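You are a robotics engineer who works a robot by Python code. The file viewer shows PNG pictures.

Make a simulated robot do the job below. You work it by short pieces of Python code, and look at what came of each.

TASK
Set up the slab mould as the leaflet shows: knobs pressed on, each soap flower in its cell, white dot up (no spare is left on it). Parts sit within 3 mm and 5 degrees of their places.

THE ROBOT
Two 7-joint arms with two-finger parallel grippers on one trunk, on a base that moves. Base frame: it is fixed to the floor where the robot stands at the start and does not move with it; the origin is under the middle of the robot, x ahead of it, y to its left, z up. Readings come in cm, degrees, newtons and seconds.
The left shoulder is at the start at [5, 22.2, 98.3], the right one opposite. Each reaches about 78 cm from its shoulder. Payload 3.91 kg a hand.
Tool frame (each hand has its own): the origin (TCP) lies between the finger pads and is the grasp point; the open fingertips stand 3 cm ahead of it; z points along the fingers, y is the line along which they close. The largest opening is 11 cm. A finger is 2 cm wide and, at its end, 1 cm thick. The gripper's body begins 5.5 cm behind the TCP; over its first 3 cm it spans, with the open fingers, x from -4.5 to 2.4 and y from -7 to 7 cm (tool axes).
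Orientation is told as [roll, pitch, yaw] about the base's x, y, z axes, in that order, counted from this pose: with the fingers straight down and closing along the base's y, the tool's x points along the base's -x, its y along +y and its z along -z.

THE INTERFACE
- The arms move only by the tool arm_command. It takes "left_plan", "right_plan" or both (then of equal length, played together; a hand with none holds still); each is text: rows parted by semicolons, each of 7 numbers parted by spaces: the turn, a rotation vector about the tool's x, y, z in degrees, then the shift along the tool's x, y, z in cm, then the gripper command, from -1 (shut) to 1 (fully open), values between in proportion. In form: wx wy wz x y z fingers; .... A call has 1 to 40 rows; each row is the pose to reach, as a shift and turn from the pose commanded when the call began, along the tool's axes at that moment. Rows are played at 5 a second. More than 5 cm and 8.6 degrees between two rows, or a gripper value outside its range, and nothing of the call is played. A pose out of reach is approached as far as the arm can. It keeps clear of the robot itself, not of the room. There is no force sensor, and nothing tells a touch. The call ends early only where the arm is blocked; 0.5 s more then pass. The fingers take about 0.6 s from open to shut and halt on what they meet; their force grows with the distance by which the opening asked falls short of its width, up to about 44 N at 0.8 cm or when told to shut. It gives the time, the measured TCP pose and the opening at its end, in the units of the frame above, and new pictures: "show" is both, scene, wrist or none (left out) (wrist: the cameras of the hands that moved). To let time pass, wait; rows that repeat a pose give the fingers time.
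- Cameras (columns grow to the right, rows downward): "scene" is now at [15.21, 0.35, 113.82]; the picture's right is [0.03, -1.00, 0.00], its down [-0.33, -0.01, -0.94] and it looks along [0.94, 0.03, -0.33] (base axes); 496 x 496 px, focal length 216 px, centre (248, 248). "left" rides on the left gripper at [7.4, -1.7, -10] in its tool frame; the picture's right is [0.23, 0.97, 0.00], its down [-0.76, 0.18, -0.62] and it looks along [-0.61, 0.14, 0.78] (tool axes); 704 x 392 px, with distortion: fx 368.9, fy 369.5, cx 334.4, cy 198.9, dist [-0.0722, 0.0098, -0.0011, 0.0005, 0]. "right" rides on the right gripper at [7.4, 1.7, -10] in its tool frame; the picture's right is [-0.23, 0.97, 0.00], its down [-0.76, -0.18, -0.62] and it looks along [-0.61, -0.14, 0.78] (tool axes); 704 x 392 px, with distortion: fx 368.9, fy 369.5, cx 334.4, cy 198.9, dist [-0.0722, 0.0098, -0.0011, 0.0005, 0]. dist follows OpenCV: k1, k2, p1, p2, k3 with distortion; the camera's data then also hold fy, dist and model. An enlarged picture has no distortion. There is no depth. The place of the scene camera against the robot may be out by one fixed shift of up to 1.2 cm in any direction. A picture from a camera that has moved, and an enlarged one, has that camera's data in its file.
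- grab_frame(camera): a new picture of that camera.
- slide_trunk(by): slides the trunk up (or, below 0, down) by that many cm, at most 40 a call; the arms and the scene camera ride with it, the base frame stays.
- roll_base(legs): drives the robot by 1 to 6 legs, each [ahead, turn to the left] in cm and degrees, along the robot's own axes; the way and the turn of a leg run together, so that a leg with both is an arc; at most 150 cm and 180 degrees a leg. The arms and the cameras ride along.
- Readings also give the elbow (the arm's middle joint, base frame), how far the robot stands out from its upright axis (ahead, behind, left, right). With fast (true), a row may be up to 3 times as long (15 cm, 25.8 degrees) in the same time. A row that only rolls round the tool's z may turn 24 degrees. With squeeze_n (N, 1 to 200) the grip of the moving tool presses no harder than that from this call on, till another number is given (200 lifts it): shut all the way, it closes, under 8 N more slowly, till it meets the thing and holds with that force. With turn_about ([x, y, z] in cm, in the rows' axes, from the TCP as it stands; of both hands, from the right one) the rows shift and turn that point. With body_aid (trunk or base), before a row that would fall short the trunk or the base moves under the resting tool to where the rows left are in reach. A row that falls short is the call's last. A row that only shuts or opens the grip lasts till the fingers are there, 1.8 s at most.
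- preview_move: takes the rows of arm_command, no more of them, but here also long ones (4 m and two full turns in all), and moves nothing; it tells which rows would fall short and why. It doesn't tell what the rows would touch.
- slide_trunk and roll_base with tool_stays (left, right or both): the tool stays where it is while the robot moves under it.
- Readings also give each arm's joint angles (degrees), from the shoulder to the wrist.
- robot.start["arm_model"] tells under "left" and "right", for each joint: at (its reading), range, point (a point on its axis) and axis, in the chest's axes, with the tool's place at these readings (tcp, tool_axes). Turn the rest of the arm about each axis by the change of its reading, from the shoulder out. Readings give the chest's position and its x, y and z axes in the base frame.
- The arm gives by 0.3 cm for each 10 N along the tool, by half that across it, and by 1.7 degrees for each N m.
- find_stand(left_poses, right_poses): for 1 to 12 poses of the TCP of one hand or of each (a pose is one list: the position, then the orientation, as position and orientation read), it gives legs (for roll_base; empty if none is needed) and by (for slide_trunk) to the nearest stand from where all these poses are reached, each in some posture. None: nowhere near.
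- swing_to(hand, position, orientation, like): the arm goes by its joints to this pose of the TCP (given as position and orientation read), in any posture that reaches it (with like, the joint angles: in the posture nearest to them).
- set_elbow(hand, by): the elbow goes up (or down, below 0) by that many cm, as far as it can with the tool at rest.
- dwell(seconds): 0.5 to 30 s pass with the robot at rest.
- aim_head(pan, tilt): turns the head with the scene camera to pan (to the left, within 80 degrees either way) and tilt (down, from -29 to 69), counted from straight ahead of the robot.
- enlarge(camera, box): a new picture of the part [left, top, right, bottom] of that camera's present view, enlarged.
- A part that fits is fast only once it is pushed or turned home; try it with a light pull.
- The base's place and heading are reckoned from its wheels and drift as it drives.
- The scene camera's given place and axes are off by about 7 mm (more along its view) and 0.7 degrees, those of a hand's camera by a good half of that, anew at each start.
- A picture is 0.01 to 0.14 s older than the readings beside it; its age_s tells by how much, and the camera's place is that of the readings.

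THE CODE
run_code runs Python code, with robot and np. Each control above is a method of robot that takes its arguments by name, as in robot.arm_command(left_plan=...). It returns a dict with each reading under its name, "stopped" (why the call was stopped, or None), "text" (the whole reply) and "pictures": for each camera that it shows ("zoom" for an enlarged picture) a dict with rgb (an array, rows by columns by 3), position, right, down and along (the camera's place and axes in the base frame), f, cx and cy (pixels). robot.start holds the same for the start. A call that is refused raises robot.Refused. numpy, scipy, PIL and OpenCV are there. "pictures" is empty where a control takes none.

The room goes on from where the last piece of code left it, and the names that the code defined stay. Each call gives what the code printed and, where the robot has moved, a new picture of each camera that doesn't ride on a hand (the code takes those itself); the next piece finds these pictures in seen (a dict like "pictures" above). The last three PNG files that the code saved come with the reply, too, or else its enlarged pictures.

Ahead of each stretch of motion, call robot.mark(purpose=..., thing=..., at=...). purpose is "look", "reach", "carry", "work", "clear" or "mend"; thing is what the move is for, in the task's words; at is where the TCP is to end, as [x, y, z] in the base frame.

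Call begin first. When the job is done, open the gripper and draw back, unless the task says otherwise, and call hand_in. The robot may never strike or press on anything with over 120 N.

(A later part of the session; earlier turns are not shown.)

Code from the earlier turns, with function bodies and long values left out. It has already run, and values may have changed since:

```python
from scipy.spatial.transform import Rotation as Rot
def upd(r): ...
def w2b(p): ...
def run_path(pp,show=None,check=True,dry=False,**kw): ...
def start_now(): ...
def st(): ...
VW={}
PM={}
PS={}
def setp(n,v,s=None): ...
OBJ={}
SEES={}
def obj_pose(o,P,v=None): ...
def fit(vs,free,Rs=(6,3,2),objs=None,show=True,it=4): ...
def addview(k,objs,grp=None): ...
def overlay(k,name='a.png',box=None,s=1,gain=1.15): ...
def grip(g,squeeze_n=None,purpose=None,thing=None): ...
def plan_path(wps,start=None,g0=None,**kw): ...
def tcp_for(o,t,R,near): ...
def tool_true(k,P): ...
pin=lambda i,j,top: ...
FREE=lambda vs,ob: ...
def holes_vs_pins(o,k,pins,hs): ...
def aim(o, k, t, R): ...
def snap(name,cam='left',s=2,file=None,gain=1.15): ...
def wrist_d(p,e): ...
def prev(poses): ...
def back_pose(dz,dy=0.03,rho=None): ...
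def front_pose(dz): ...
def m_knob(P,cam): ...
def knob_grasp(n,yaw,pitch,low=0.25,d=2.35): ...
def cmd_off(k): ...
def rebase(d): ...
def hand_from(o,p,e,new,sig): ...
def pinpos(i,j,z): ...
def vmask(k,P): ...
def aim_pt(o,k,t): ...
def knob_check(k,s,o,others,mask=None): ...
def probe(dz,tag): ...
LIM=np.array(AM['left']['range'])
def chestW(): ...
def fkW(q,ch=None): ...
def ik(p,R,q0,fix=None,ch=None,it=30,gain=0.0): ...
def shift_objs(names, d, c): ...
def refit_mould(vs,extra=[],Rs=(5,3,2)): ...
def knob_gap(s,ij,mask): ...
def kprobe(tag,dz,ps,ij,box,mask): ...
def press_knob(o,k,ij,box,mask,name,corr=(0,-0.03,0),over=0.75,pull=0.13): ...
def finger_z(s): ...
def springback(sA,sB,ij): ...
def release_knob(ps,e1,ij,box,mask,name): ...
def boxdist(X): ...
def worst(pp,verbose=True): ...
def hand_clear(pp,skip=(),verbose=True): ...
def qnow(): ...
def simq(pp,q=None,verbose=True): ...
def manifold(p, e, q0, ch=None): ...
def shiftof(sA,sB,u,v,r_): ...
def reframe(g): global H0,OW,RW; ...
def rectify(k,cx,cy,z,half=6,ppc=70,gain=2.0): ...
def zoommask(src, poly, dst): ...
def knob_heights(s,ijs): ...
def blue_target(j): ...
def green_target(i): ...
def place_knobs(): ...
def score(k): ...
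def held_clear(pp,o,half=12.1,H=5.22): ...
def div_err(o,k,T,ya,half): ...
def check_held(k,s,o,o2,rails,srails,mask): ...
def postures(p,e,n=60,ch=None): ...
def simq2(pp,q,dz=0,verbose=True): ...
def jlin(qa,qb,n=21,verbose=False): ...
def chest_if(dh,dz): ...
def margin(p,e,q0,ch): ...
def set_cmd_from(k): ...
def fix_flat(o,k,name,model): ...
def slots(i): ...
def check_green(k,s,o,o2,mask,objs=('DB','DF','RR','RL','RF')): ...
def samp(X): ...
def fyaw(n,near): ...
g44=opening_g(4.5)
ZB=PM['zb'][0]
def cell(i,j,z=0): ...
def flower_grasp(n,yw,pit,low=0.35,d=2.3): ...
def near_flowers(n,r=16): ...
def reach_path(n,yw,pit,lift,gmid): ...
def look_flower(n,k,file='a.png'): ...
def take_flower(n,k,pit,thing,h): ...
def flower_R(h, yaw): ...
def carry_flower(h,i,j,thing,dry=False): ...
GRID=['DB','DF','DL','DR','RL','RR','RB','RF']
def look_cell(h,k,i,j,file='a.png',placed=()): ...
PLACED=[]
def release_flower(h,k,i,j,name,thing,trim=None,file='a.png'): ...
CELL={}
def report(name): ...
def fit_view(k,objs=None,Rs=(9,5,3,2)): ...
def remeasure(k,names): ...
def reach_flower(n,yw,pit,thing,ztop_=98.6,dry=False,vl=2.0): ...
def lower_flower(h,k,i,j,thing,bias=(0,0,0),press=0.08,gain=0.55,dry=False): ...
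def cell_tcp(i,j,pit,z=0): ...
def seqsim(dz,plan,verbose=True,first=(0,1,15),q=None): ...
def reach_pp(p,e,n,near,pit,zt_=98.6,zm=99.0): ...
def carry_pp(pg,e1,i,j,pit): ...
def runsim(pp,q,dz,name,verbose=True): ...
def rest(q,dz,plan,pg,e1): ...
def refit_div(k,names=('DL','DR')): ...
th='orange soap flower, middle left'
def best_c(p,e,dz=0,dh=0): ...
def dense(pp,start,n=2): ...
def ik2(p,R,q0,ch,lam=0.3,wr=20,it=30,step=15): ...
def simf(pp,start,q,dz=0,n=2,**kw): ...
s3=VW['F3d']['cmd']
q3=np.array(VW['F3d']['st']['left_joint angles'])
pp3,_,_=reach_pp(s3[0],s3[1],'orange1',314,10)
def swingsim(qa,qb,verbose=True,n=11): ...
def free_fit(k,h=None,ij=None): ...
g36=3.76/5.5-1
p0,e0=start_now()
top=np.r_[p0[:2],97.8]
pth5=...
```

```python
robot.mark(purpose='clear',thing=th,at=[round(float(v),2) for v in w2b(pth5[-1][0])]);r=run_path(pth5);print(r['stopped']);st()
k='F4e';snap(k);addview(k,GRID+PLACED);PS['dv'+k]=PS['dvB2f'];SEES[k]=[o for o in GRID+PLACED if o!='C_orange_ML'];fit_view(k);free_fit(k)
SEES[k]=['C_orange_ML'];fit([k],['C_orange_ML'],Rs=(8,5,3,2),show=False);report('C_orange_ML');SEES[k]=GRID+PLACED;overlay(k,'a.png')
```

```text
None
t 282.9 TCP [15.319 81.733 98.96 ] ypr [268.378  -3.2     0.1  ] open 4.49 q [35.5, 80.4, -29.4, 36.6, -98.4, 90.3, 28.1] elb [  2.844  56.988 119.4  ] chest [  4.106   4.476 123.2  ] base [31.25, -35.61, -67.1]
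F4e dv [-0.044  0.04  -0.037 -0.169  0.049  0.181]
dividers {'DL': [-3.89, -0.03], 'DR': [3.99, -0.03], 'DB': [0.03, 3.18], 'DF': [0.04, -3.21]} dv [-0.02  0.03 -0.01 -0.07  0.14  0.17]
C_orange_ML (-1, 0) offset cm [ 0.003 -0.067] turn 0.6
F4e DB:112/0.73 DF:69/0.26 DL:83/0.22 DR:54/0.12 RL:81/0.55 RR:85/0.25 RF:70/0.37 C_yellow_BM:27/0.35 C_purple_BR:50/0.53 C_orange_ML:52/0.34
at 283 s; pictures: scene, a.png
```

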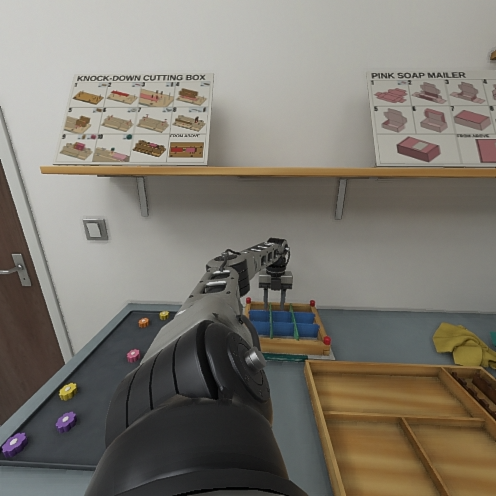

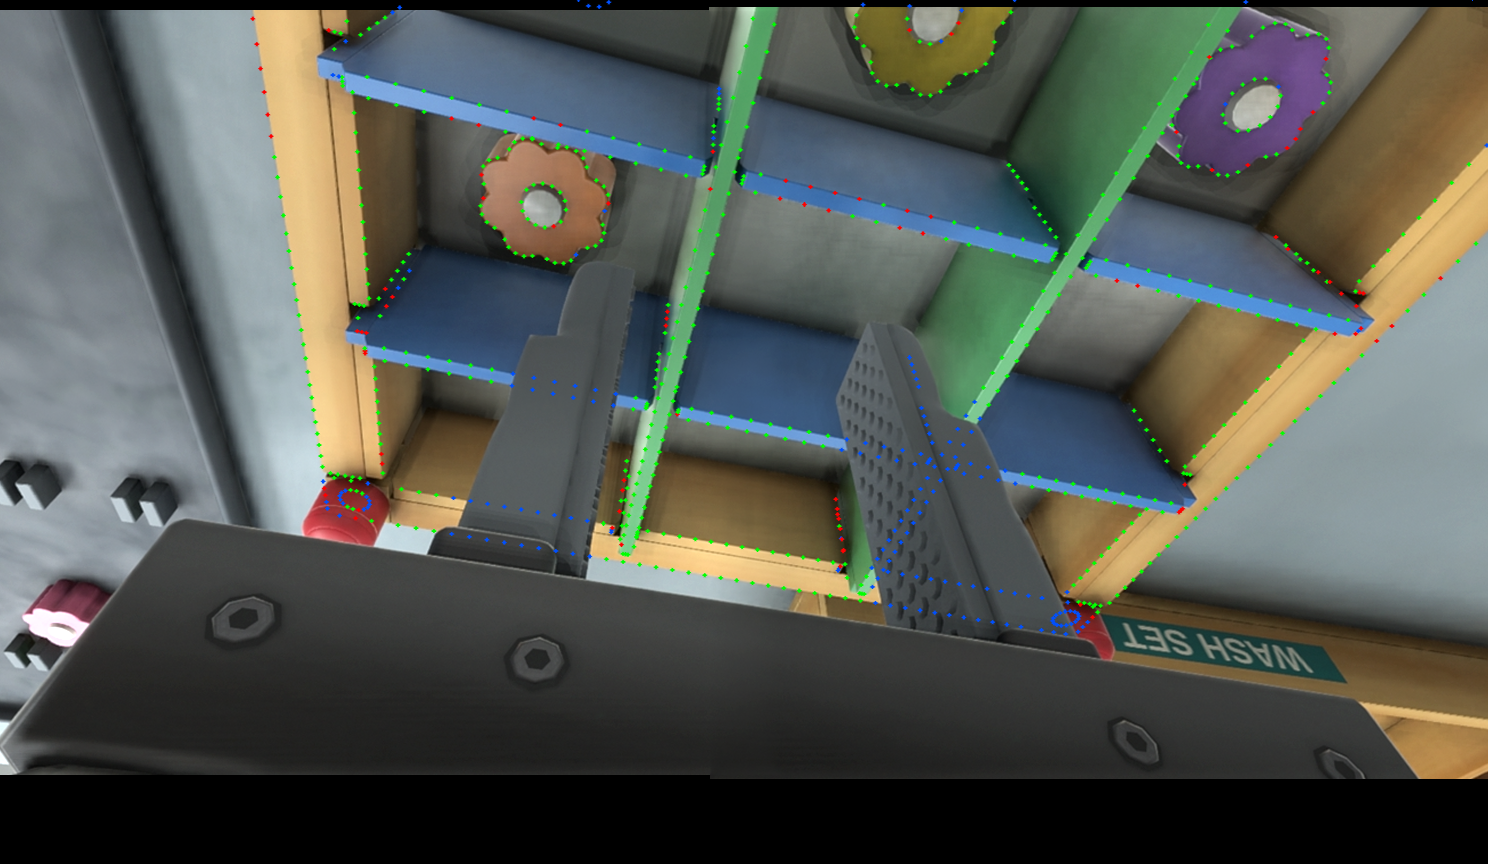

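```python
ch=chestW()
# sensitivity of the earlier sweep
er,mf=manifold(s3[0],s3[1],q3)
print([(int(qq[0]+qq[2]),int(simq(pp3,qq,verbose=False)[-1][0][1])) for qq,E in mf if -10<qq[0]+qq[2]<60])
# the purple pick
sa=VW['F3a2']['cmd'];print(simq([(sa[0]-[0,0,z],sa[1],0) for z in(1,2,3.3)],np.array(VW['F3a2']['st']['left_joint angles']),verbose=False)[-1][0].round(1),'real [-37.3,45.7,87.5,50.2,-140.7,73.3,-0.4]')
p0,e0=start_now();er,mf=manifold(p0,e0,qnow());pq,pg2,e2=reach_pp(p0,e0,'purple2',335,10,zt_=p0[2])
for qq,E in mf[len(mf)//2:]:
    oo=simq(pq+[(pg2,e2,0)],qq,verbose=False);print(qq.round(),E.round(1),'->',oo[-1][0].round(),'min|q2-90|',round(min(abs(x[0][1]-90) for x in oo)),round(max(x[2] for x in oo),1))
```

```text
[(-8, 132), (-5, 131), (-2, 130), (1, 128), (4, 127), (8, 126), (11, 125), (15, 124), (18, 123), (22, 123), (26, 122), (30, 36), (34, 36), (38, 37), (42, 37), (47, 37), (51, 38), (55, 39)]
[ -32.2   45.5   91.9   50.2 -147.5   75.7   -4.3] real [-37.3,45.7,87.5,50.2,-140.7,73.3,-0.4]
[ 48.  82. -49.  36. -91.  88.  28.] [  3.1  56.9 120.3] -> [  56.  147. -147.  100.  -65.   20.   69.] min|q2-90| 1 3.3
[ 45.  81. -44.  36. -93.  88.  28.] [  3.1  56.9 120.1] -> [  56.  147. -147.  100.  -65.   20.   69.] min|q2-90| 1 3.3
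[ 42.  81. -39.  36. -95.  89.  28.] [  3.1  56.9 119.8] -> [  56.  147. -147.  100.  -65.   20.   69.] min|q2-90| 1 3.3
[ 39.  80. -34.  36. -97.  90.  27.] [  3.1  56.8 119.5] -> [  56.  147. -147.  100.  -65.   20.   69.] min|q2-90| 1 3.3
[  37.   80.  -30.   36. -100.   90.   27.] [  3.1  56.8 119.2] -> [  56.  147. -147.  100.  -65.   20.   69.] min|q2-90| 1 3.3
[  35.   79.  -25.   36. -102.   91.   27.] [  3.2  56.7 118.9] -> [  56.  147. -147.  100.  -65.   20.   69.] min|q2-90| 2 3.3
[  33.   78.  -20.   36. -105.   92.   27.] [  3.3  56.7 118.5] -> [  56.  147. -147.  100.  -65.   20.   69.] min|q2-90| 2 3.3
[  32.   77.  -15.   36. -109.   93.   27.] [  3.4  56.6 118.1] -> [  56.  147. -147.  100.  -65.   20.   69.] min|q2-90| 3 3.3
[  30.   76.  -11.   36. -112.   94.   26.] [  3.6  56.6 117.7] -> [ -49.   -8.  105.   99. -136.   94.   43.] min|q2-90| 13 0.0
[  30.   75.   -7.   36. -116.   95.   26.] [  3.7  56.5 117.2] -> [ -50.   -8.  104.   99. -136.   94.   43.] min|q2-90| 12 0.0
[  29.   74.   -2.   36. -120.   96.   25.] [  4.   56.4 116.8] -> [ -49.   -8.  105.   99. -137.   95.   43.] min|q2-90| 14 0.0
[  29.   72.    2.   36. -124.   98.   24.] [  4.2  56.3 116.4] -> [ -49.   -8.  105.   99. -137.   95.   43.] min|q2-90| 16 0.0
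[  30.   71.    5.   36. -128.   99.   24.] [  4.5  56.2 116. ] -> [ -49.   -8.  105.   99. -137.   95.   42.] min|q2-90| 18 0.0
[  30.   70.    9.   36. -132.  100.   23.] [  4.9  56.1 115.6] -> [ -50.   -8.  104.   99. -136.   94.   43.] min|q2-90| 20 0.0
[  31.   69.   13.   36. -137.  101.   22.] [  5.2  56.  115.2] -> [ -50.   -8.  104.   99. -136.   94.   43.] min|q2-90| 22 0.0
[  32.   67.   16.   36. -141.  102.   21.] [  5.6  55.9 114.8] -> [ -50.   -8.  104.   99. -136.   94.   43.] min|q2-90| 24 0.0
[  33.   66.   19.   36. -146.  102.   20.] [  6.1  55.7 114.5] -> [ -50.   -8.  104.   99. -136.   94.   43.] min|q2-90| 25 0.0
[  34.   65.   23.   36. -150.  103.   18.] [  6.5  55.6 114.2] -> [ -50.   -8.  104.   99. -136.   94.   43.] min|q2-90| 27 0.0
[  35.   63.   26.   36. -155.  104.   17.] [  7.   55.5 114. ] -> [ -49.   -8.  105.   99. -137.   95.   43.] min|q2-90| 28 0.0
[  37.   62.   29.   36. -159.  104.   16.] [  7.5  55.4 113.8] -> [ -50.   -8.  104.   99. -136.   94.   43.] min|q2-90| 30 0.0
[  38.   61.   32.   36. -164.  105.   14.] [  8.   55.3 113.6] -> [ -49.   -8.  105.   99. -137.   94.   43.] min|q2-90| 31 0.0
at 283 s; pictures: none, as the robot has not moved
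```

```python
th='purple soap flower, centre';n='purple2';yw=fyaw(n,335)
robot.mark(purpose='reach',thing=th,at=[round(float(v),2) for v in w2b(pq[-1][0])])
r=upd(robot.set_elbow(hand='left',by=-4.5));print(r['stopped']);st()
p0,e0=start_now();pq,pg2,e2=reach_pp(p0,e0,n,335,10,zt_=p0[2]);pq=[(p,e,g44) for p,e,g in pq];simq(pq+[(pg2,e2,0)]);hand_clear(pq,skip=('tray',));print(run_path(pq+[(pg2,e2,g44)],dry=True))
```

```text
None
t 284.3 TCP [15.496 81.7   98.94 ] ypr [268.478  -3.      0.1  ] open 4.49 q [29.7, 68.6, 13.6, 36.4, -136.1, 100.9, 22.4] elb [  5.176  55.808 115.38 ] chest [  4.207   4.416 123.38 ] base [31.26, -35.61, -67.1]
[13.6 80.5 98.7] [  10.   68.   29.   47. -132.  103.   28.] elb [  1.9  55.3 113.7] 0.0
[10.4 78.3 98.8] [  -8.   62.   49.   62. -133.  108.   34.] elb [ -1.8  53.6 110.9] 0.0
[ 7.1 75.9 98.9] [ -17.   56.   61.   73. -136.  112.   38.] elb [ -4.5  51.5 108.5] 0.0
[ 3.9 73.6 98.9] [ -31.   52.   69.   83. -129.  112.   45.] elb [ -8.8  49.4 108.4] 0.02
[ 0.6 71.2 98.9] [ -34.   45.   75.   90. -131.  114.   47.] elb [-10.8  46.9 106.9] 0.0
[-2.7 68.9 98.6] [ -40.   39.   80.   96. -129.  114.   51.] elb [-13.4  44.1 106.4] 0.0
[-5.9 66.6 98. ] [ -42.   33.   84.  101. -130.  114.   51.] elb [-15.   41.1 105.4] 0.0
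[-9.1 64.3 97.5] [ -44.   26.   88.  105. -131.  114.   52.] elb [-16.2  38.  104.7] 0.0
[-12.4  61.9  96.9] [ -45.   20.   91.  108. -132.  113.   51.] elb [-17.2  34.9 104.3] 0.0
[-15.6  59.6  96.3] [ -47.   14.   94.  109. -133.  112.   51.] elb [-17.9  31.9 104. ] 0.0
[-18.9  57.3  95.7] [ -48.    9.   97.  110. -133.  110.   49.] elb [-18.2  29.  104. ] 0.0
[-22.1  55.   95.2] [ -49.    4.  100.  109. -134.  108.   48.] elb [-18.4  26.4 104.1] 0.0
[-25.3  52.7  94.6] [ -49.   -0.  103.  108. -134.  105.   47.] elb [-18.4  24.2 104.3] 0.0
[-28.6  50.4  94. ] [ -50.   -4.  105.  105. -134.  103.   45.] elb [-18.3  22.3 104.6] 0.0
[-31.   48.6  93.6] [ -51.   -6.  107.  103. -135.  100.   44.] elb [-18.2  21.1 104.9] 0.0
[-32.3  47.7  93.3] [ -51.   -7.  108.  101. -135.   99.   43.] elb [-18.2  20.6 105. ] 0.0
[-32.3  47.7  90. ] [ -48.   -7.  106.   98. -137.   95.   42.] elb [-17.3  20.5 104. ] 0.0
hand body clearance (6.2, 'wall', 0)
every row is in reach
at 284 s; pictures: scene
```

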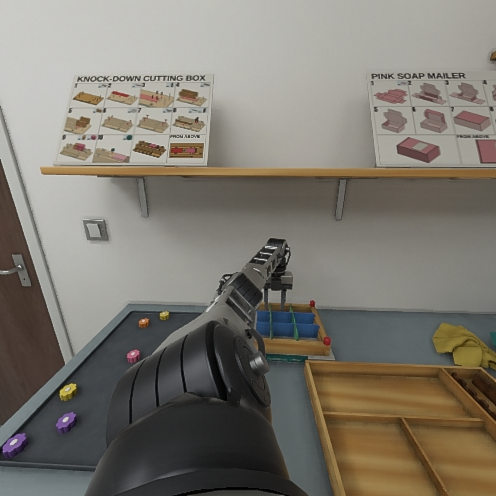

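```python
pre=pg2+[0,0,3.3]
pq=plan_path([(np.array([6.,75.3,99.2]),np.array([277,11,0.]),g44),(np.array([-3.,68.8,99.0]),np.array([292,16,0.]),g44),(pre,e2,g44)],start=(p0,e0),blend=3)
simq(pq+[(pg2,e2,0)]);hand_clear(pq,skip=('tray',));print(run_path(pq+[(pg2,e2,g44)],dry=True))
```

```text
[13.6 80.6 98.8] [   5.   68.   32.   51. -132.  102.   29.] elb [  1.1  55.  113.2] 0.01
[10.4 78.3 99. ] [ -12.   59.   52.   70. -136.  106.   34.] elb [ -3.   52.6 109.7] 0.0
[ 7.1 76.  99.1] [ -21.   51.   63.   84. -140.  108.   37.] elb [ -6.   49.9 107. ] 0.0
[ 3.8 73.7 99.1] [ -26.   44.   70.   94. -143.  110.   39.] elb [ -8.2  47.1 105.1] 0.01
[ 0.5 71.3 99.1] [ -29.   38.   75.  101. -146.  111.   42.] elb [ -9.9  44.4 103.6] 0.0
[-2.7 69.  98.9] [ -31.   32.   79.  107. -147.  113.   44.] elb [-11.3  41.7 102.6] 0.0
[-6.  66.7 98.4] [ -33.   27.   84.  111. -148.  114.   44.] elb [-12.4  39.  101.8] 0.0
[-9.2 64.3 97.8] [ -35.   21.   88.  113. -148.  114.   44.] elb [-13.3  36.4 101.2] 0.0
[-12.4  62.   97.2] [ -36.   17.   92.  115. -147.  114.   43.] elb [-14.   33.8 100.9] 0.0
[-15.7  59.7  96.6] [ -37.   12.   97.  115. -147.  113.   43.] elb [-14.6  31.3 100.7] 0.0
[-18.9  57.3  95.9] [ -38.    8.  101.  114. -146.  112.   42.] elb [-14.9  29.  100.7] 0.0
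[-22.1  55.   95.3] [ -39.    4.  105.  113. -145.  111.   41.] elb [-15.2  27.  100.9] 0.0
[-25.3  52.7  94.7] [ -40.    1.  109.  110. -144.  109.   39.] elb [-15.4  25.2 101.2] 0.0
[-28.6  50.4  94.1] [ -42.   -2.  112.  107. -144.  107.   38.] elb [-15.7  23.8 101.6] 0.0
[-31.   48.6  93.6] [ -42.   -3.  115.  103. -143.  106.   37.] elb [-15.9  23.  101.9] 0.0
[-32.3  47.7  93.3] [ -43.   -4.  116.  101. -143.  105.   37.] elb [-16.1  22.6 102.2] 0.0
[-32.3  47.7  90. ] [ -41.   -5.  114.   98. -145.  100.   35.] elb [-15.1  22.3 101.3] 0.0
hand body clearance (6.7, 'wall', 0)
every row is in reach
at 284 s; pictures: scene
```

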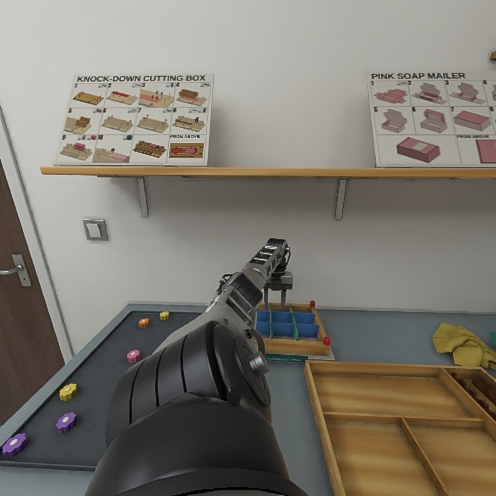

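```python
robot.mark(purpose='reach',thing=th,at=[round(float(v),2) for v in w2b(pre)]);r=run_path(pq);print(r['stopped']);st();look_flower(n,'F5a')
```

```text
None
t 288.2 TCP [-32.195  47.504  93.63 ] ypr [335.078  10.1     0.2  ] open 4.49 q [-54.3, -8.4, 104.9, 101.7, -131.1, 96.8, 45.9] elb [-19.209  19.582 106.68 ] chest [  4.197   4.418 123.36 ] base [31.26, -35.61, -67.1]
F5a dv [-0.166 -0.09  -0.01  -0.084 -0.008  0.034]
purple2 [-32.683  47.831  -2.541] moved [-0.007 -0.001 -0.051] cmd off [-0.059 -0.182  0.125]
F5a purple2:54/0.37 yellow1:11/0.27 purple1:28/0.38
at 288 s; pictures: scene, a.png
```

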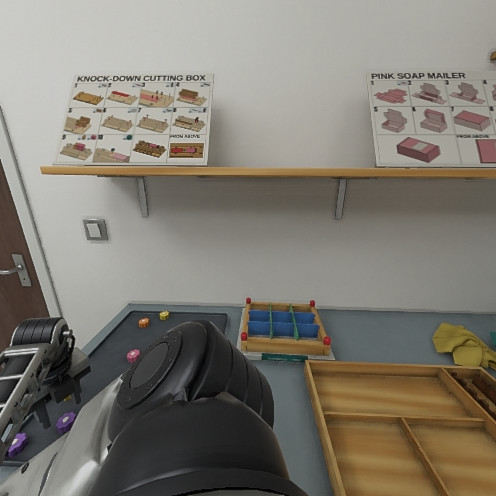

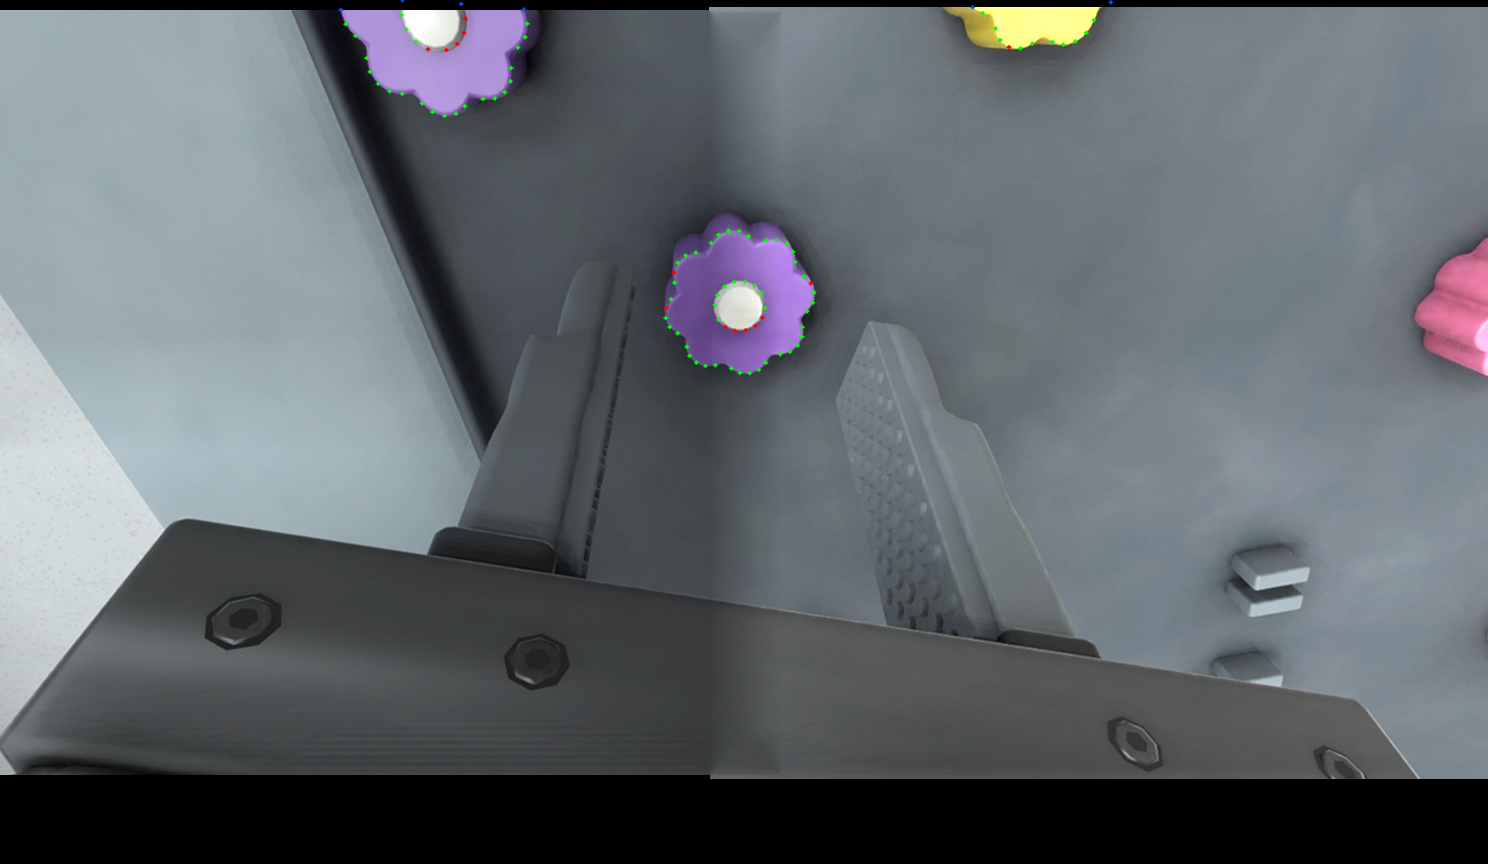

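```python
take_flower(n,'F5a',10,th,'hF5')
LIM0=LIM.copy()
for l6 in(115,110,106,102):
    LIM[:]=LIM0;LIM[5,1]=l6
    qs=np.array(VW['F4e']['st']['left_joint angles']);print(l6,'last sweep',simq(pq,np.array([29.7,68.6,13.6,36.4,-136.1,100.9,22.4]),verbose=False)[-1][0].round(),'real',VW['F5a']['st']['left_joint angles'])
    p0,e0=start_now();pp,p,e=carry_pp(p0,e0,0,0,10);runsim(pp,qnow(),0,'carry')
LIM[:]=LIM0
```

```text
t 290.2 TCP [-32.149  47.801  90.31 ] ypr [335.078  10.1     0.2  ] open 3.23 q [-52.0, -8.7, 101.9, 99.0, -133.9, 92.2, 45.1] elb [-18.359  19.718 105.34 ] chest [  4.197   4.418 123.36 ] base [31.26, -35.61, -67.1]
hF5 [ 0.222  0.    -3.556 -3.86  -9.232 22.812]
115 last sweep [ -43.   -4.  116.  101. -143.  105.   37.] real [-54.3, -8.4, 104.9, 101.7, -131.1, 96.8, 45.9]
   carry end [  -7.   75.    5.   58. -109.   73.   45.] margin 6 elb min 105.5 err 0.02 maxstep 14
110 last sweep [ -50.   -7.  109.  101. -136.  100.   43.] real [-54.3, -8.4, 104.9, 101.7, -131.1, 96.8, 45.9]
   carry end [  -7.   75.    5.   58. -109.   73.   45.] margin 1 elb min 105.5 err 0.02 maxstep 14
106 last sweep [ -55.   -8.  103.  101. -130.   96.   47.] real [-54.3, -8.4, 104.9, 101.7, -131.1, 96.8, 45.9]
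   carry end [-50.  99.   8.  59. -67.  51.  45.] margin 0 elb min 105.7 err 0.02 maxstep 13
102 last sweep [ -60.   -9.   99.  101. -127.   92.   49.] real [-54.3, -8.4, 104.9, 101.7, -131.1, 96.8, 45.9]
   carry end [-55.  96.  17.  59. -73.  53.  46.] margin 0 elb min 106.1 err 0.02 maxstep 11
at 290 s; pictures: scene
```

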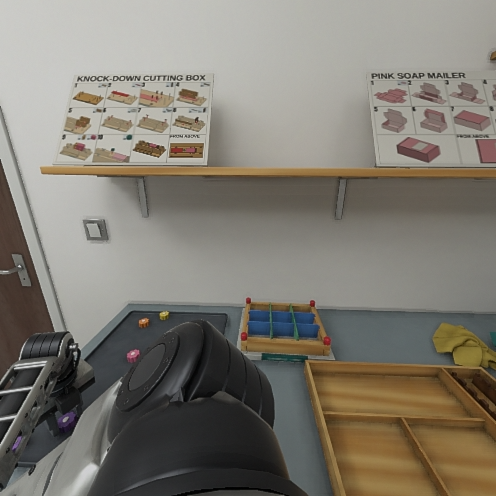

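```python
LIM[:]=LIM0;LIM[5,1]=106.5;LIM[4,0]=-146
def carry2(h,i,j,thing,via,dry=True,lift=3.5):
    p0,e0=start_now();Rf=flower_R(h,268.1);pt,et=tcp_for(h,cell(i,j,5.22+0.9),Rf,268);zc=pt[2]+0.9
    last=np.r_[via[-1][:2],0];tot=np.linalg.norm(pt[:2]-p0[:2])
    W_=[(p0+[0,0,lift],e0,-1)]+[(np.array(v,float),e0+(et-e0)*min(1,1.25*np.linalg.norm(np.array(v[:2])-p0[:2])/tot),-1) for v in via]+[(np.r_[(pt+(last-pt)*0.15)[:2],zc],et,-1),(pt,et,-1)]
    pp=plan_path(W_,start=start_now(),blend=2.5);dn=[(pt-[0,0,z],et,-1) for z in(2,4,6.15)];o=simq(pp+dn,verbose=False)
    zb_=[(p[2]-(pt[2]-ZB-6.12),p[0]) for p,e,g in pp]
    print('rows',len(pp),'hover q',o[len(pp)-1][0].round(),'end q',o[-1][0].round(),'elbow min',round(min(x[1][2] for x in o),1),'err',round(max(x[2] for x in o),2),'bottom near mould',round(min(z for z,x in zb_[:-2] if x>-0.5),1),hand_clear(pp,skip=('tray',),verbose=False))
    d=run_path(pp+dn,dry=True);print(d)
    if dry or 'every row' not in d:return None
    robot.mark(purpose='carry',thing=thing,at=[round(float(v),2) for v in w2b(pt-[0,0,6.12])]);r=run_path(pp);print(r['stopped']);st();return r
for via in([(-12,62,95),(0,72,99)],[(-16,66,94.5),(-1,76,98.9)],[(-18,70,94.5),(-1,78,98.9)]):
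    carry2('hF5',0,0,th,via)
```

```text
rows 17 hover q [ -15.   77.   22.   64. -111.   83.   46.] end q [  -6.   73.    8.   59. -112.   75.   45.] elbow min 104.8 err 0.02 bottom near mould 95.3 (8.1, 'mould', 16)
every row is in reach
rows 17 hover q [ -18.   79.   22.   64. -108.   81.   46.] end q [  -7.   76.    4.   59. -108.   73.   46.] elbow min 105.8 err 0.02 bottom near mould 95.3 (8.1, 'mould', 16)
every row is in reach
rows 18 hover q [ -20.   80.   22.   64. -107.   80.   47.] end q [  -7.   77.    1.   59. -105.   71.   46.] elbow min 106.1 err 0.02 bottom near mould 95.3 (8.1, 'mould', 17)
every row is in reach
at 290 s; pictures: scene
```

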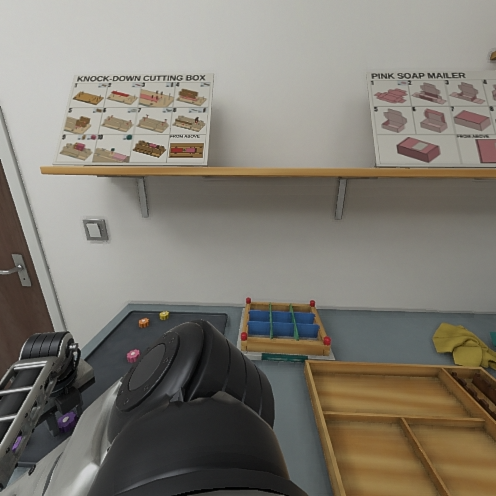

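```python
r=carry2('hF5',0,0,th,[(-13,62.5,95),(-1,73,99.1)],dry=False);look_cell('hF5','F5b',0,0,placed=PLACED);free_fit('F5b','hF5',(0,0));lower_flower('hF5','F5b',0,0,th,dry=True)
```

```text
rows 17 hover q [ -16.   78.   22.   64. -110.   82.   46.] end q [  -6.   74.    6.   59. -111.   74.   45.] elbow min 105.1 err 0.02 bottom near mould 95.3 (8.1, 'mould', 16)
every row is in reach
None
t 294.1 TCP [18.312 79.9   98.06 ] ypr [267.978  10.2    -0.2  ] open 3.24 q [-16.5, 77.6, 22.3, 64.1, -110.5, 82.7, 46.3] elb [ -1.872  55.929 117.5  ] chest [  4.176   4.412 123.42 ] base [31.25, -35.61, -67.1]
F5b dv [ 0.052  0.067  0.11  -0.025  0.257  0.192]
in-hand change [-0.056 -0.019 -0.078 -0.17  -0.378 -0.002] | flower - cell [-0.033  0.129  6.226] phase err 0.0 tilt [0.4 0.1] cmd off [0.009 0.043 0.171]
F5b hF5:40/0.19 DB:114/0.36 DF:65/0.57 DL:35/0.36 DR:45/0.32 RL:64/0.72 RR:93/0.47 RF:5/1.67 C_yellow_BM:23/0.25 C_purple_BR:49/0.73 C_orange_ML:53/0.36
dividers {'DL': [-3.91, -0.03], 'DR': [3.98, -0.03], 'DB': [0.03, 3.19], 'DF': [0.03, -3.21]} dv [ 0.03  0.08  0.11 -0.07  0.18  0.19]
flower - cell [-0.046  0.135  6.224]
sim [  -6.   74.    6.   59. -111.   74.   45.] 0.02
at 294 s; pictures: scene, a.png
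```

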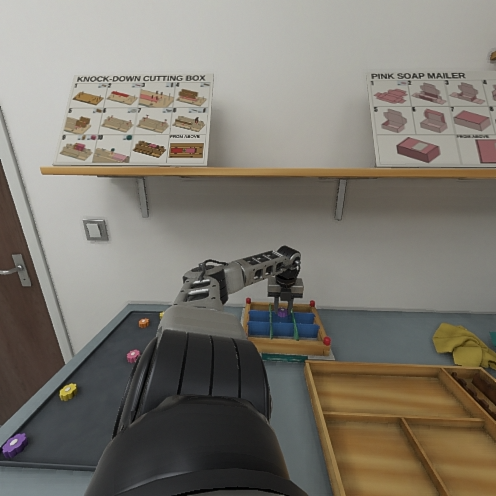

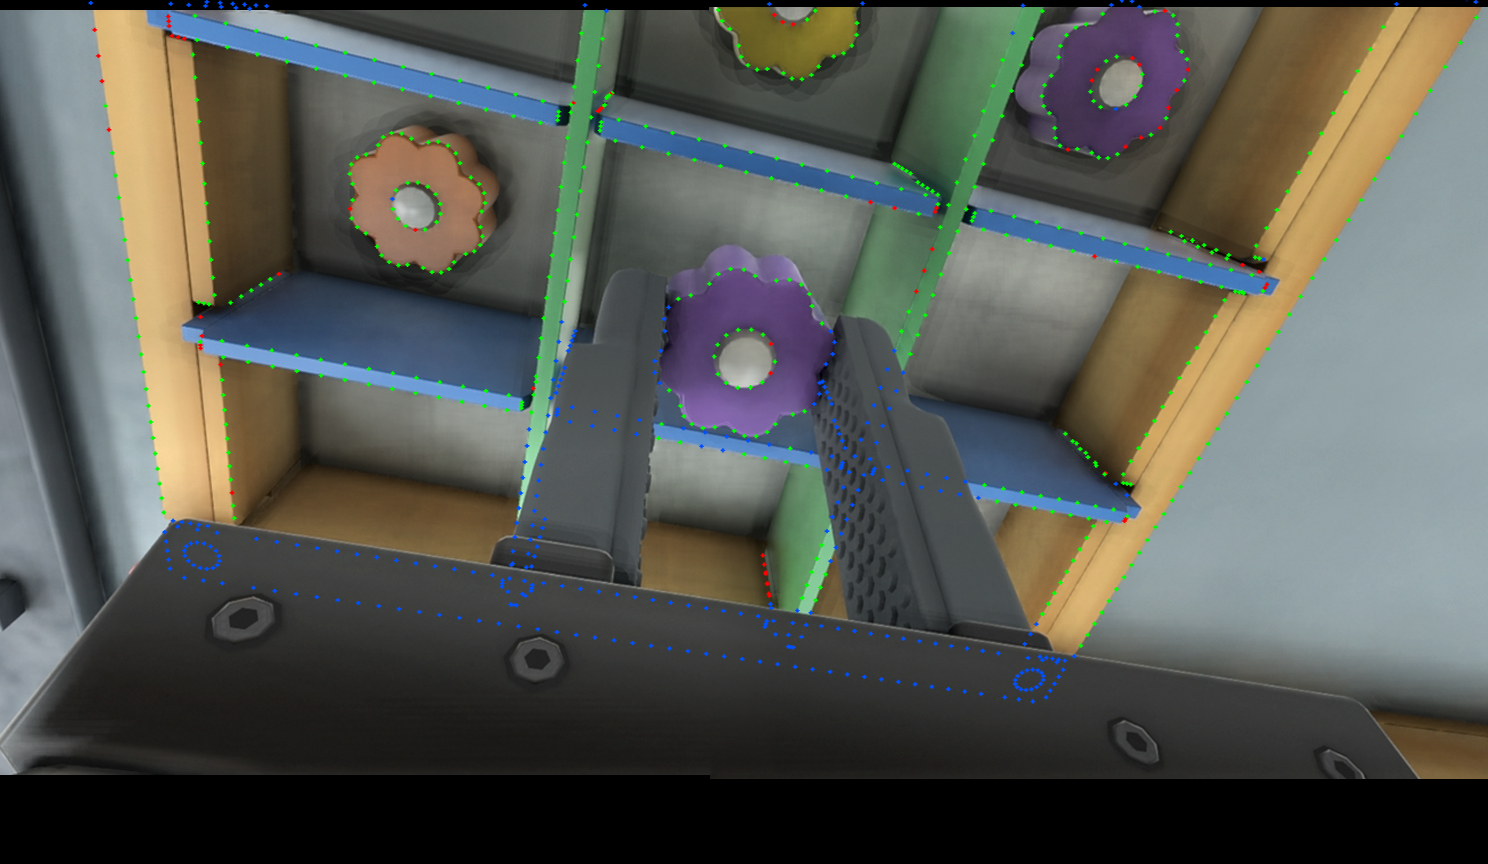

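```python
lower_flower('hF5','F5b',0,0,th,bias=(0.03,0,0),gain=0.7,press=0.03);look_cell('hF5','F5c',0,0,placed=PLACED);free_fit('F5c','hF5',(0,0))
```

```text
sim [  -6.   74.    6.   59. -111.   74.   45.] 0.02
None
t 295.7 TCP [18.409 79.871 91.97 ] ypr [267.978  10.2    -0.2  ] open 3.24 q [-7.7, 73.8, 7.8, 59.7, -111.4, 74.7, 45.8] elb [ -0.967  55.169 115.16 ] chest [  4.19    4.379 123.43 ] base [31.26, -35.61, -67.1]
F5c dv [ 0.023  0.094  0.006 -0.095  0.101  0.199]
in-hand change [-0.011  0.006 -0.006  0.307  0.344 -0.019] | flower - cell [ 0.048 -0.02  -0.01 ] phase err 0.0 tilt [-0.  -0.2] cmd off [ 0.016 -0.021  0.194]
F5c hF5:40/0.43 DB:94/0.34 DF:13/0.76 DL:39/0.52 DR:36/0.33 RL:15/0.37 RR:38/0.37 RF:1/0.78 C_yellow_BM:15/0.55 C_purple_BR:36/0.85 C_orange_ML:53/0.28
dividers {'DL': [-3.9, -0.03], 'DR': [3.98, -0.03], 'DB': [0.03, 3.19], 'DF': [0.03, -3.2]} dv [ 0.03  0.09  0.   -0.17  0.1   0.21]
flower - cell [ 0.052 -0.024 -0.015]
at 296 s; pictures: scene, a.png
```

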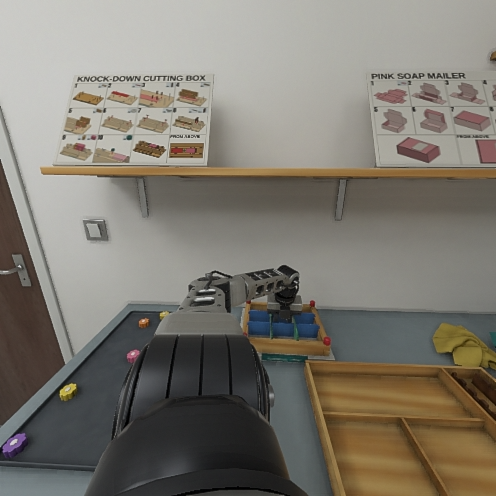

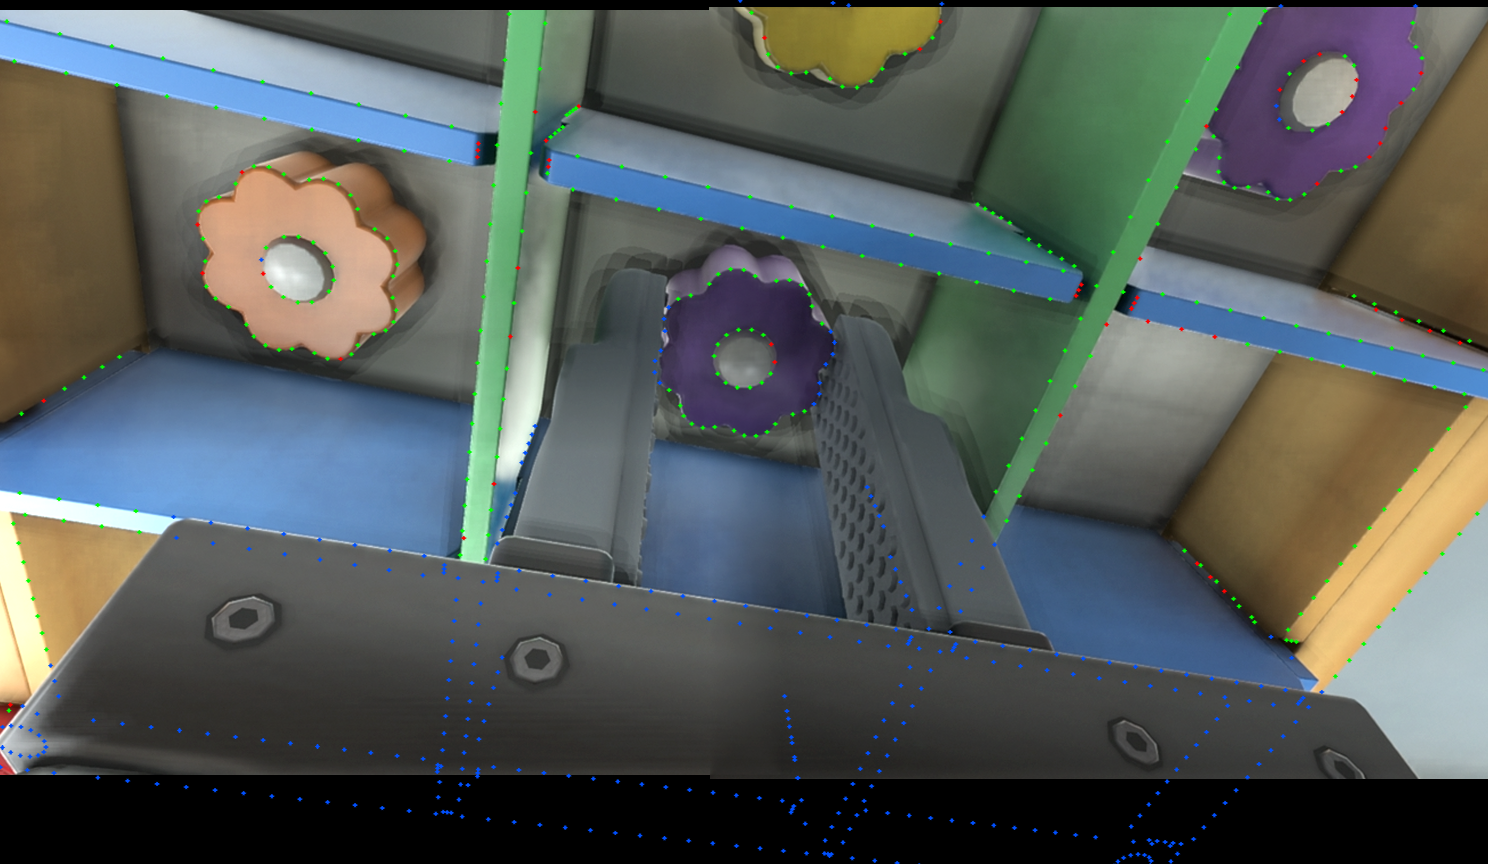

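```python
def release2(h,kc,k,i,j,name,thing,op=3.73):
    global g36
    g36=op/5.5-1;grip(g36,purpose='clear',thing=thing);st();snap(k);addview(k,GRID+PLACED);PS['dv'+k]=PS['dvB2f']
    # start from the hand pose found just before
    t0,R0_=tool_true(kc,PM);PM['dv'+k]=np.zeros(6)
    from scipy.optimize import least_squares
    def f_(d):
        PM['dv'+k]=d;t,R=tool_true(k,PM);return np.r_[t-t0,20*Rot.from_matrix(R@R0_.T).as_rotvec()]
    PM['dv'+k]=least_squares(f_,np.zeros(6)).x
    t,R=obj_pose(h,PM,kc);OBJ[name]=('F','flat','zb');PS.pop(name,None);setp(name,[t[0],t[1],np.degrees(np.arctan2(R[1,0],R[0,0]))])
    SEES[k]=[o for o in GRID+PLACED if o not in('DL','DR')];fit([k],['dv'+k],Rs=(6,4,2),show=False);SEES[k]=GRID+PLACED;refit_div(k);free_fit(k)
    SEES[k]=[name];fit([k],[name],Rs=(6,4,2),show=False);SEES[k]=[name]+GRID+PLACED;PLACED.append(name);CELL[name]=(i,j);report(name);overlay(k,'a.png')
release2('hF5','F5c','F5d',0,0,'C_purple_MM',th)
```

```text
t 296.7 TCP [18.483 79.888 91.86 ] ypr [267.978  10.2    -0.2  ] open 3.7 q [-7.8, 73.7, 7.8, 59.7, -111.4, 74.6, 45.8] elb [ -0.89   55.521 115.13 ] chest [  4.197   4.418 123.42 ] base [31.26, -35.61, -67.1]
DL [-3.87 -0.04] moved [ 0.02 -0.    0.02]
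DR [ 4.01 -0.03] moved [ 0.03 -0.   -0.  ]
dividers {'DL': [-3.87, -0.04], 'DR': [4.01, -0.03], 'DB': [0.03, 3.19], 'DF': [0.03, -3.21]} dv [ 0.13  0.08  0.02 -0.06 -0.09  0.14]
C_purple_MM (0, 0) offset cm [ 0.046 -0.024] turn -0.1
F5d C_purple_MM:48/0.39 DB:90/0.20 DF:13/0.57 DL:20/0.37 DR:35/0.22 RL:15/0.41 RR:37/0.37 RF:1/1.23 C_yellow_BM:15/0.54 C_purple_BR:34/0.54 C_orange_ML:54/0.43
at 297 s; pictures: scene, a.png
```

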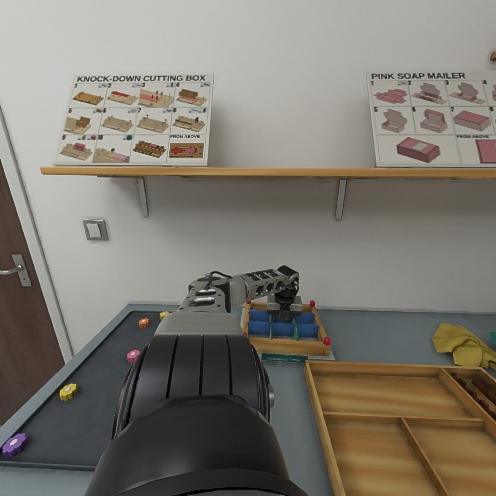

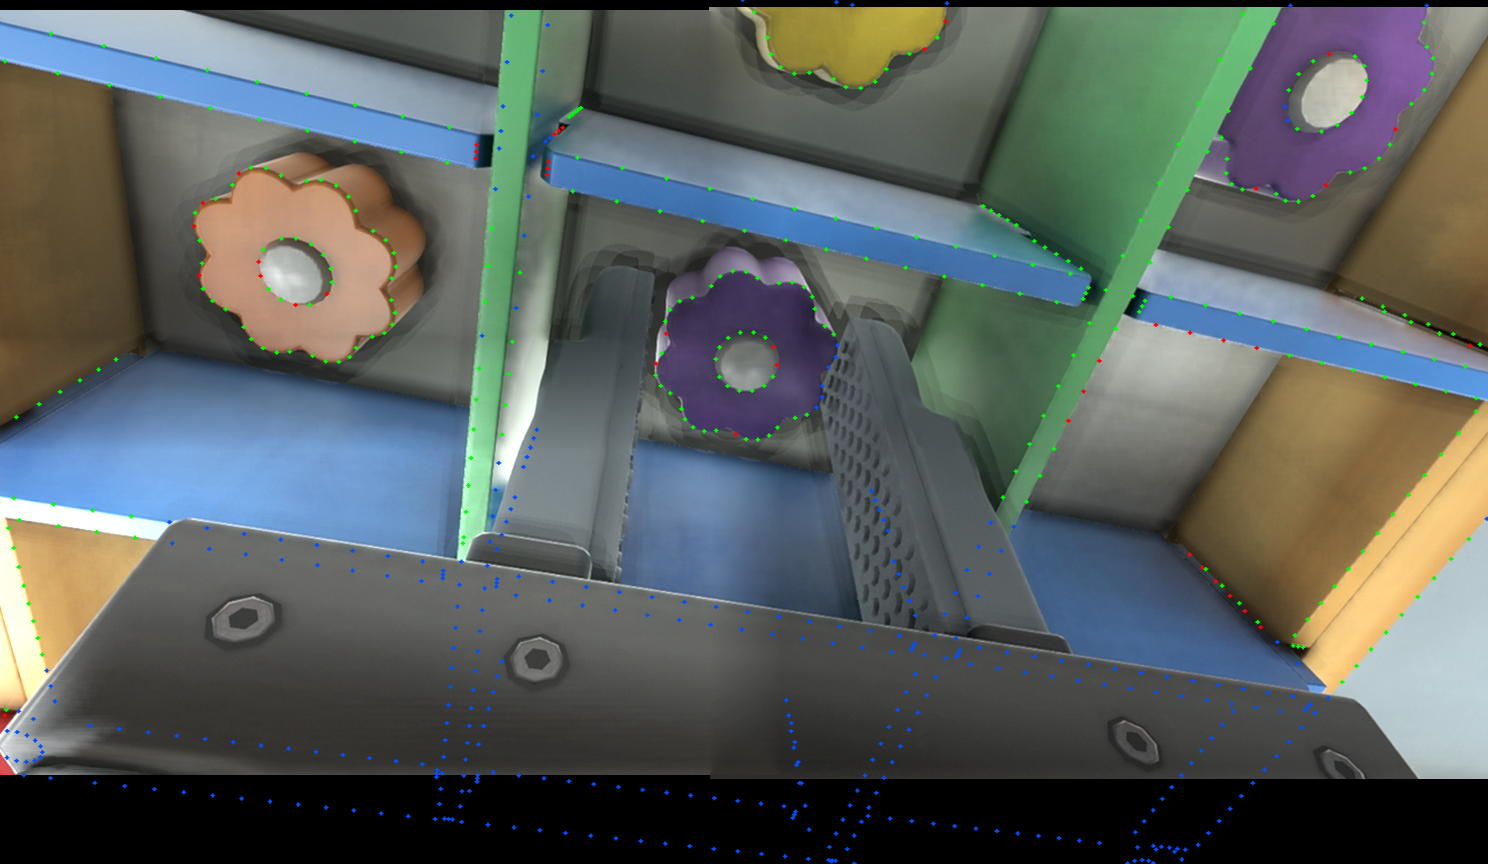

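```python
def reach2_pp(p,e,n,near,pit,via,g0,zt_=98.4,dlift=0):
    yw=fyaw(n,near);e1=np.array([yw,pit,0.]);pg=flower_grasp(n,yw,pit);pre=pg+[0,0,3.3];tot=np.linalg.norm(pre[:2]-p[:2])
    a=[(p+[0,0,z],e,g0) for z in(0.7,2.2,4.1)]+[(np.r_[p[:2],zt_-0.7],e,g0)]
    W_=[(np.r_[p[:2]+(np.array(via[0][:2])-p[:2])/np.linalg.norm(np.array(via[0][:2])-p[:2])*1.5,zt_],e,g44)]+[(np.array(v,float),e+(e1-e)*np.linalg.norm(np.array(v[:2])-p[:2])/tot,g44) for v in via]+[(pre,e1,g44)]
    b=plan_path(W_[1:],start=(W_[0][0],e),g0=g44,blend=3,**({'v0':3} if False else {}));return a+[W_[0]]+[(x,y,g44) for x,y,g in b],pg,e1
def carry2_pp(pg,e1,i,j,pit,via,lift=3.5):
    et=np.array([268.1,pit,0.]);pt=cell_tcp(i,j,pit,6.0);zc=pt[2]+0.9;last=np.r_[via[-1][:2],0];tot=np.linalg.norm(pt[:2]-pg[:2])
    W_=[(pg+[0,0,lift],e1,-1)]+[(np.array(v,float),e1+(et-e1)*min(1,1.25*np.linalg.norm(np.array(v[:2])-pg[:2])/tot),-1) for v in via]+[(np.r_[(pt+(last-pt)*0.15)[:2],zc],et,-1),(pt,et,-1)]
    pp=plan_path(W_,start=(pg,e1),blend=2.5,g0=-1);return pp+[(pt-[0,0,z],et,-1) for z in(2,4,6.1)],pt-[0,0,6.1],et
p0,e0=start_now()
for pit in(10,15):
  for near in(298,253):
    pq,pg,e1=reach2_pp(p0,e0,'pink2',near,pit,[(0,74.5,98.8),(-12,71,95.5)],g36);q=runsim(pq+[(pg,e1,0)],qnow(),0,f'reach {pit} {round(e1[0])}')
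    for via in([(-12,70,95),(-1,73,99.0)],[(-10,66,94.5),(1,66,97),(8,69,99)]):
        pp,p,e=carry2_pp(pg,e1,1,0,pit,via);q1=runsim(pp,q,0,'    carry')
        pq,pg_,e_=reach2_pp(p,e,'yellow1',352,10,[(14,72,98.8),(-1,66,98.8),(-14,62,95.5)],g36);runsim(pq+[(pg_,e_,0)],q1,0,'        back')
```

```text
reach 10 298 end [ -55.   23.   92.   71. -129.   84.   18.] margin 7 elb min 108.1 err 0.01 maxstep 12
       carry end [  31.   65.  -18.   46. -123.   79.   44.] margin 5 elb min 107.7 err 0.01 maxstep 40
           back end [ -23.   75. -145.   72.  102.   66.  -11.] margin 0 elb min 113.4 err 114.41 maxstep 329
       carry end [  31.   65.  -17.   46. -124.   79.   44.] margin 0 elb min 105.9 err 0.01 maxstep 29
           back end [  71.  147. -147.   72.  -49.   35.   60.] margin 0 elb min 113.3 err 0.39 maxstep 41
   reach 10 253 end [ -58.   24.   91.   65. -117.   82.  -31.] margin 5 elb min 109.0 err 0.01 maxstep 12
       carry end [  31.   65.  -17.   46. -124.   79.   44.] margin 6 elb min 108.6 err 0.01 maxstep 40
           back end [  71.  147. -147.   72.  -49.   35.   60.] margin 0 elb min 113.3 err 0.39 maxstep 41
       carry end [  31.   64.  -16.   46. -125.   80.   44.] margin 1 elb min 106.2 err 0.01 maxstep 27
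           back end [ -63.    9.   93.   72. -126.   84.   62.] margin 0 elb min 110.3 err 0.01 maxstep 55
   reach 15 298 end [ -54.   19.   91.   77. -131.   80.   20.] margin 8 elb min 107.4 err 0.01 maxstep 12
       carry end [  24.   68.  -19.   54. -122.   75.   52.] margin 8 elb min 107.2 err 0.01 maxstep 32
           back end [  71.  147. -147.   72.  -49.   35.   60.] margin 0 elb min 113.9 err 0.39 maxstep 23
       carry end [  23.   66.  -13.   54. -126.   77.   50.] margin 3 elb min 105.6 err 0.02 maxstep 26
           back end [ -60.    9.   96.   72. -130.   86.   60.] margin 0 elb min 108.0 err 0.02 maxstep 28
   reach 15 253 end [ -58.   20.   93.   68. -115.   79.  -33.] margin 6 elb min 108.6 err 0.01 maxstep 12
       carry end [  24.   68.  -19.   54. -122.   75.   52.] margin 6 elb min 107.9 err 0.01 maxstep 31
           back end [  71.  147. -147.   72.  -49.   35.   60.] margin 0 elb min 113.9 err 0.39 maxstep 23
       carry end [  22.   65.  -10.   54. -129.   78.   49.] margin 4 elb min 105.5 err 0.01 maxstep 23
           back end [ -62.    9.   95.   72. -128.   85.   61.] margin 2 elb min 108.6 err 0.01 maxstep 25
at 297 s; pictures: none, as the robot has not moved
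```

```python
def mind(pp,q):
    o=simq(pp,q,verbose=False);return o[-1][0],min(90-x[0][1] for x in o),max(x[2] for x in o)
for pit in(15,19):
    pq,pg,e1=reach2_pp(p0,e0,'pink2',298,pit,[(0,74.5,98.8),(-12,71,95.5)],g36);q,m,er=mind(pq+[(pg,e1,0)],qnow());print('pit',pit,q.round(),round(m))
    for via in([(-10,66,94.5),(1,66,97),(8,69,99)],[(-10,64,94),(3,64,95),(12,66,98),(18,71,98.9)],[(-12,70,94.5),(-2,71,98.3)]):
        pp,p,e=carry2_pp(pg,e1,1,0,pit,via);q1,m,er=mind(pp,q);print('   carry',q1.round(),round(m),round(er,1))
        for vb in([(14,72,98.8),(-1,66,98.8),(-14,62,95.5)],[(20,70,98.4),(10,63,97),(-2,60,95),(-14,58,94.5)],[(10,76,98.4),(-1,72,98.4),(-14,66,95)]):
            pq,pg_,e_=reach2_pp(p,e,'yellow1',352,10,vb,g36,zt_=98.0);q2_,m,er=mind(pq+[(pg_,e_,0)],q1);print('        back',q2_.round(),round(m),round(er,1))
```

```text
pit 15 [ -54.   19.   91.   77. -131.   80.   20.] 12
   carry [  23.   66.  -13.   54. -126.   77.   50.] 15 0.0
        back [ -62.    9.   95.   72. -128.   85.   61.] 8 0.0
        back [ -63.    9.   93.   72. -127.   84.   62.] 10 0.0
        back [ -55.   10.  103.   72. -137.   90.   56.] 9 0.0
   carry [  22.   63.   -6.   54. -131.   79.   48.] 20 0.0
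        back [ -61.    9.   96.   72. -129.   86.   60.] 17 0.0
        back [ -63.    9.   93.   72. -126.   84.   62.] 17 0.0
        back [ -55.   10.  103.   72. -137.   90.   56.] 17 0.0
   carry [  24.   68.  -18.   54. -123.   75.   51.] 12 0.0
        back [  71.  147. -147.   72.  -49.   35.   60.] -57 0.4
        back [ -23.   75. -145.   72.  -78.  -66.  169.] -42 0.0
        back [  71.  147. -147.   72.  -49.   35.   60.] -57 0.4
pit 19 [ -54.   16.   90.   81. -133.   77.   22.] 12
   carry [  17.   66.   -8.   60. -130.   75.   54.] 16 0.0
        back [ -60.    9.   97.   72. -130.   86.   60.] 12 0.0
        back [ -63.    9.   93.   72. -126.   84.   62.] 13 0.0
        back [ -57.   10.  101.   72. -135.   89.   57.] 12 0.0
   carry [  16.   62.   -1.   60. -136.   78.   51.] 22 0.0
        back [ -61.    9.   96.   72. -130.   86.   60.] 20 0.0
        back [ -63.    9.   93.   72. -126.   84.   62.] 21 0.0
        back [ -54.   10.  104.   72. -139.   91.   55.] 20 0.0
   carry [  18.   68.  -13.   60. -127.   73.   56.] 12 0.0
        back [ -61.    9.   96.   72. -130.   86.   60.] 6 0.0
        back [ -63.    9.   93.   72. -126.   84.   62.] 5 0.0
        back [ -58.   10.   99.   72. -133.   88.   58.] 5 0.0
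at 297 s; pictures: none, as the robot has not moved
```

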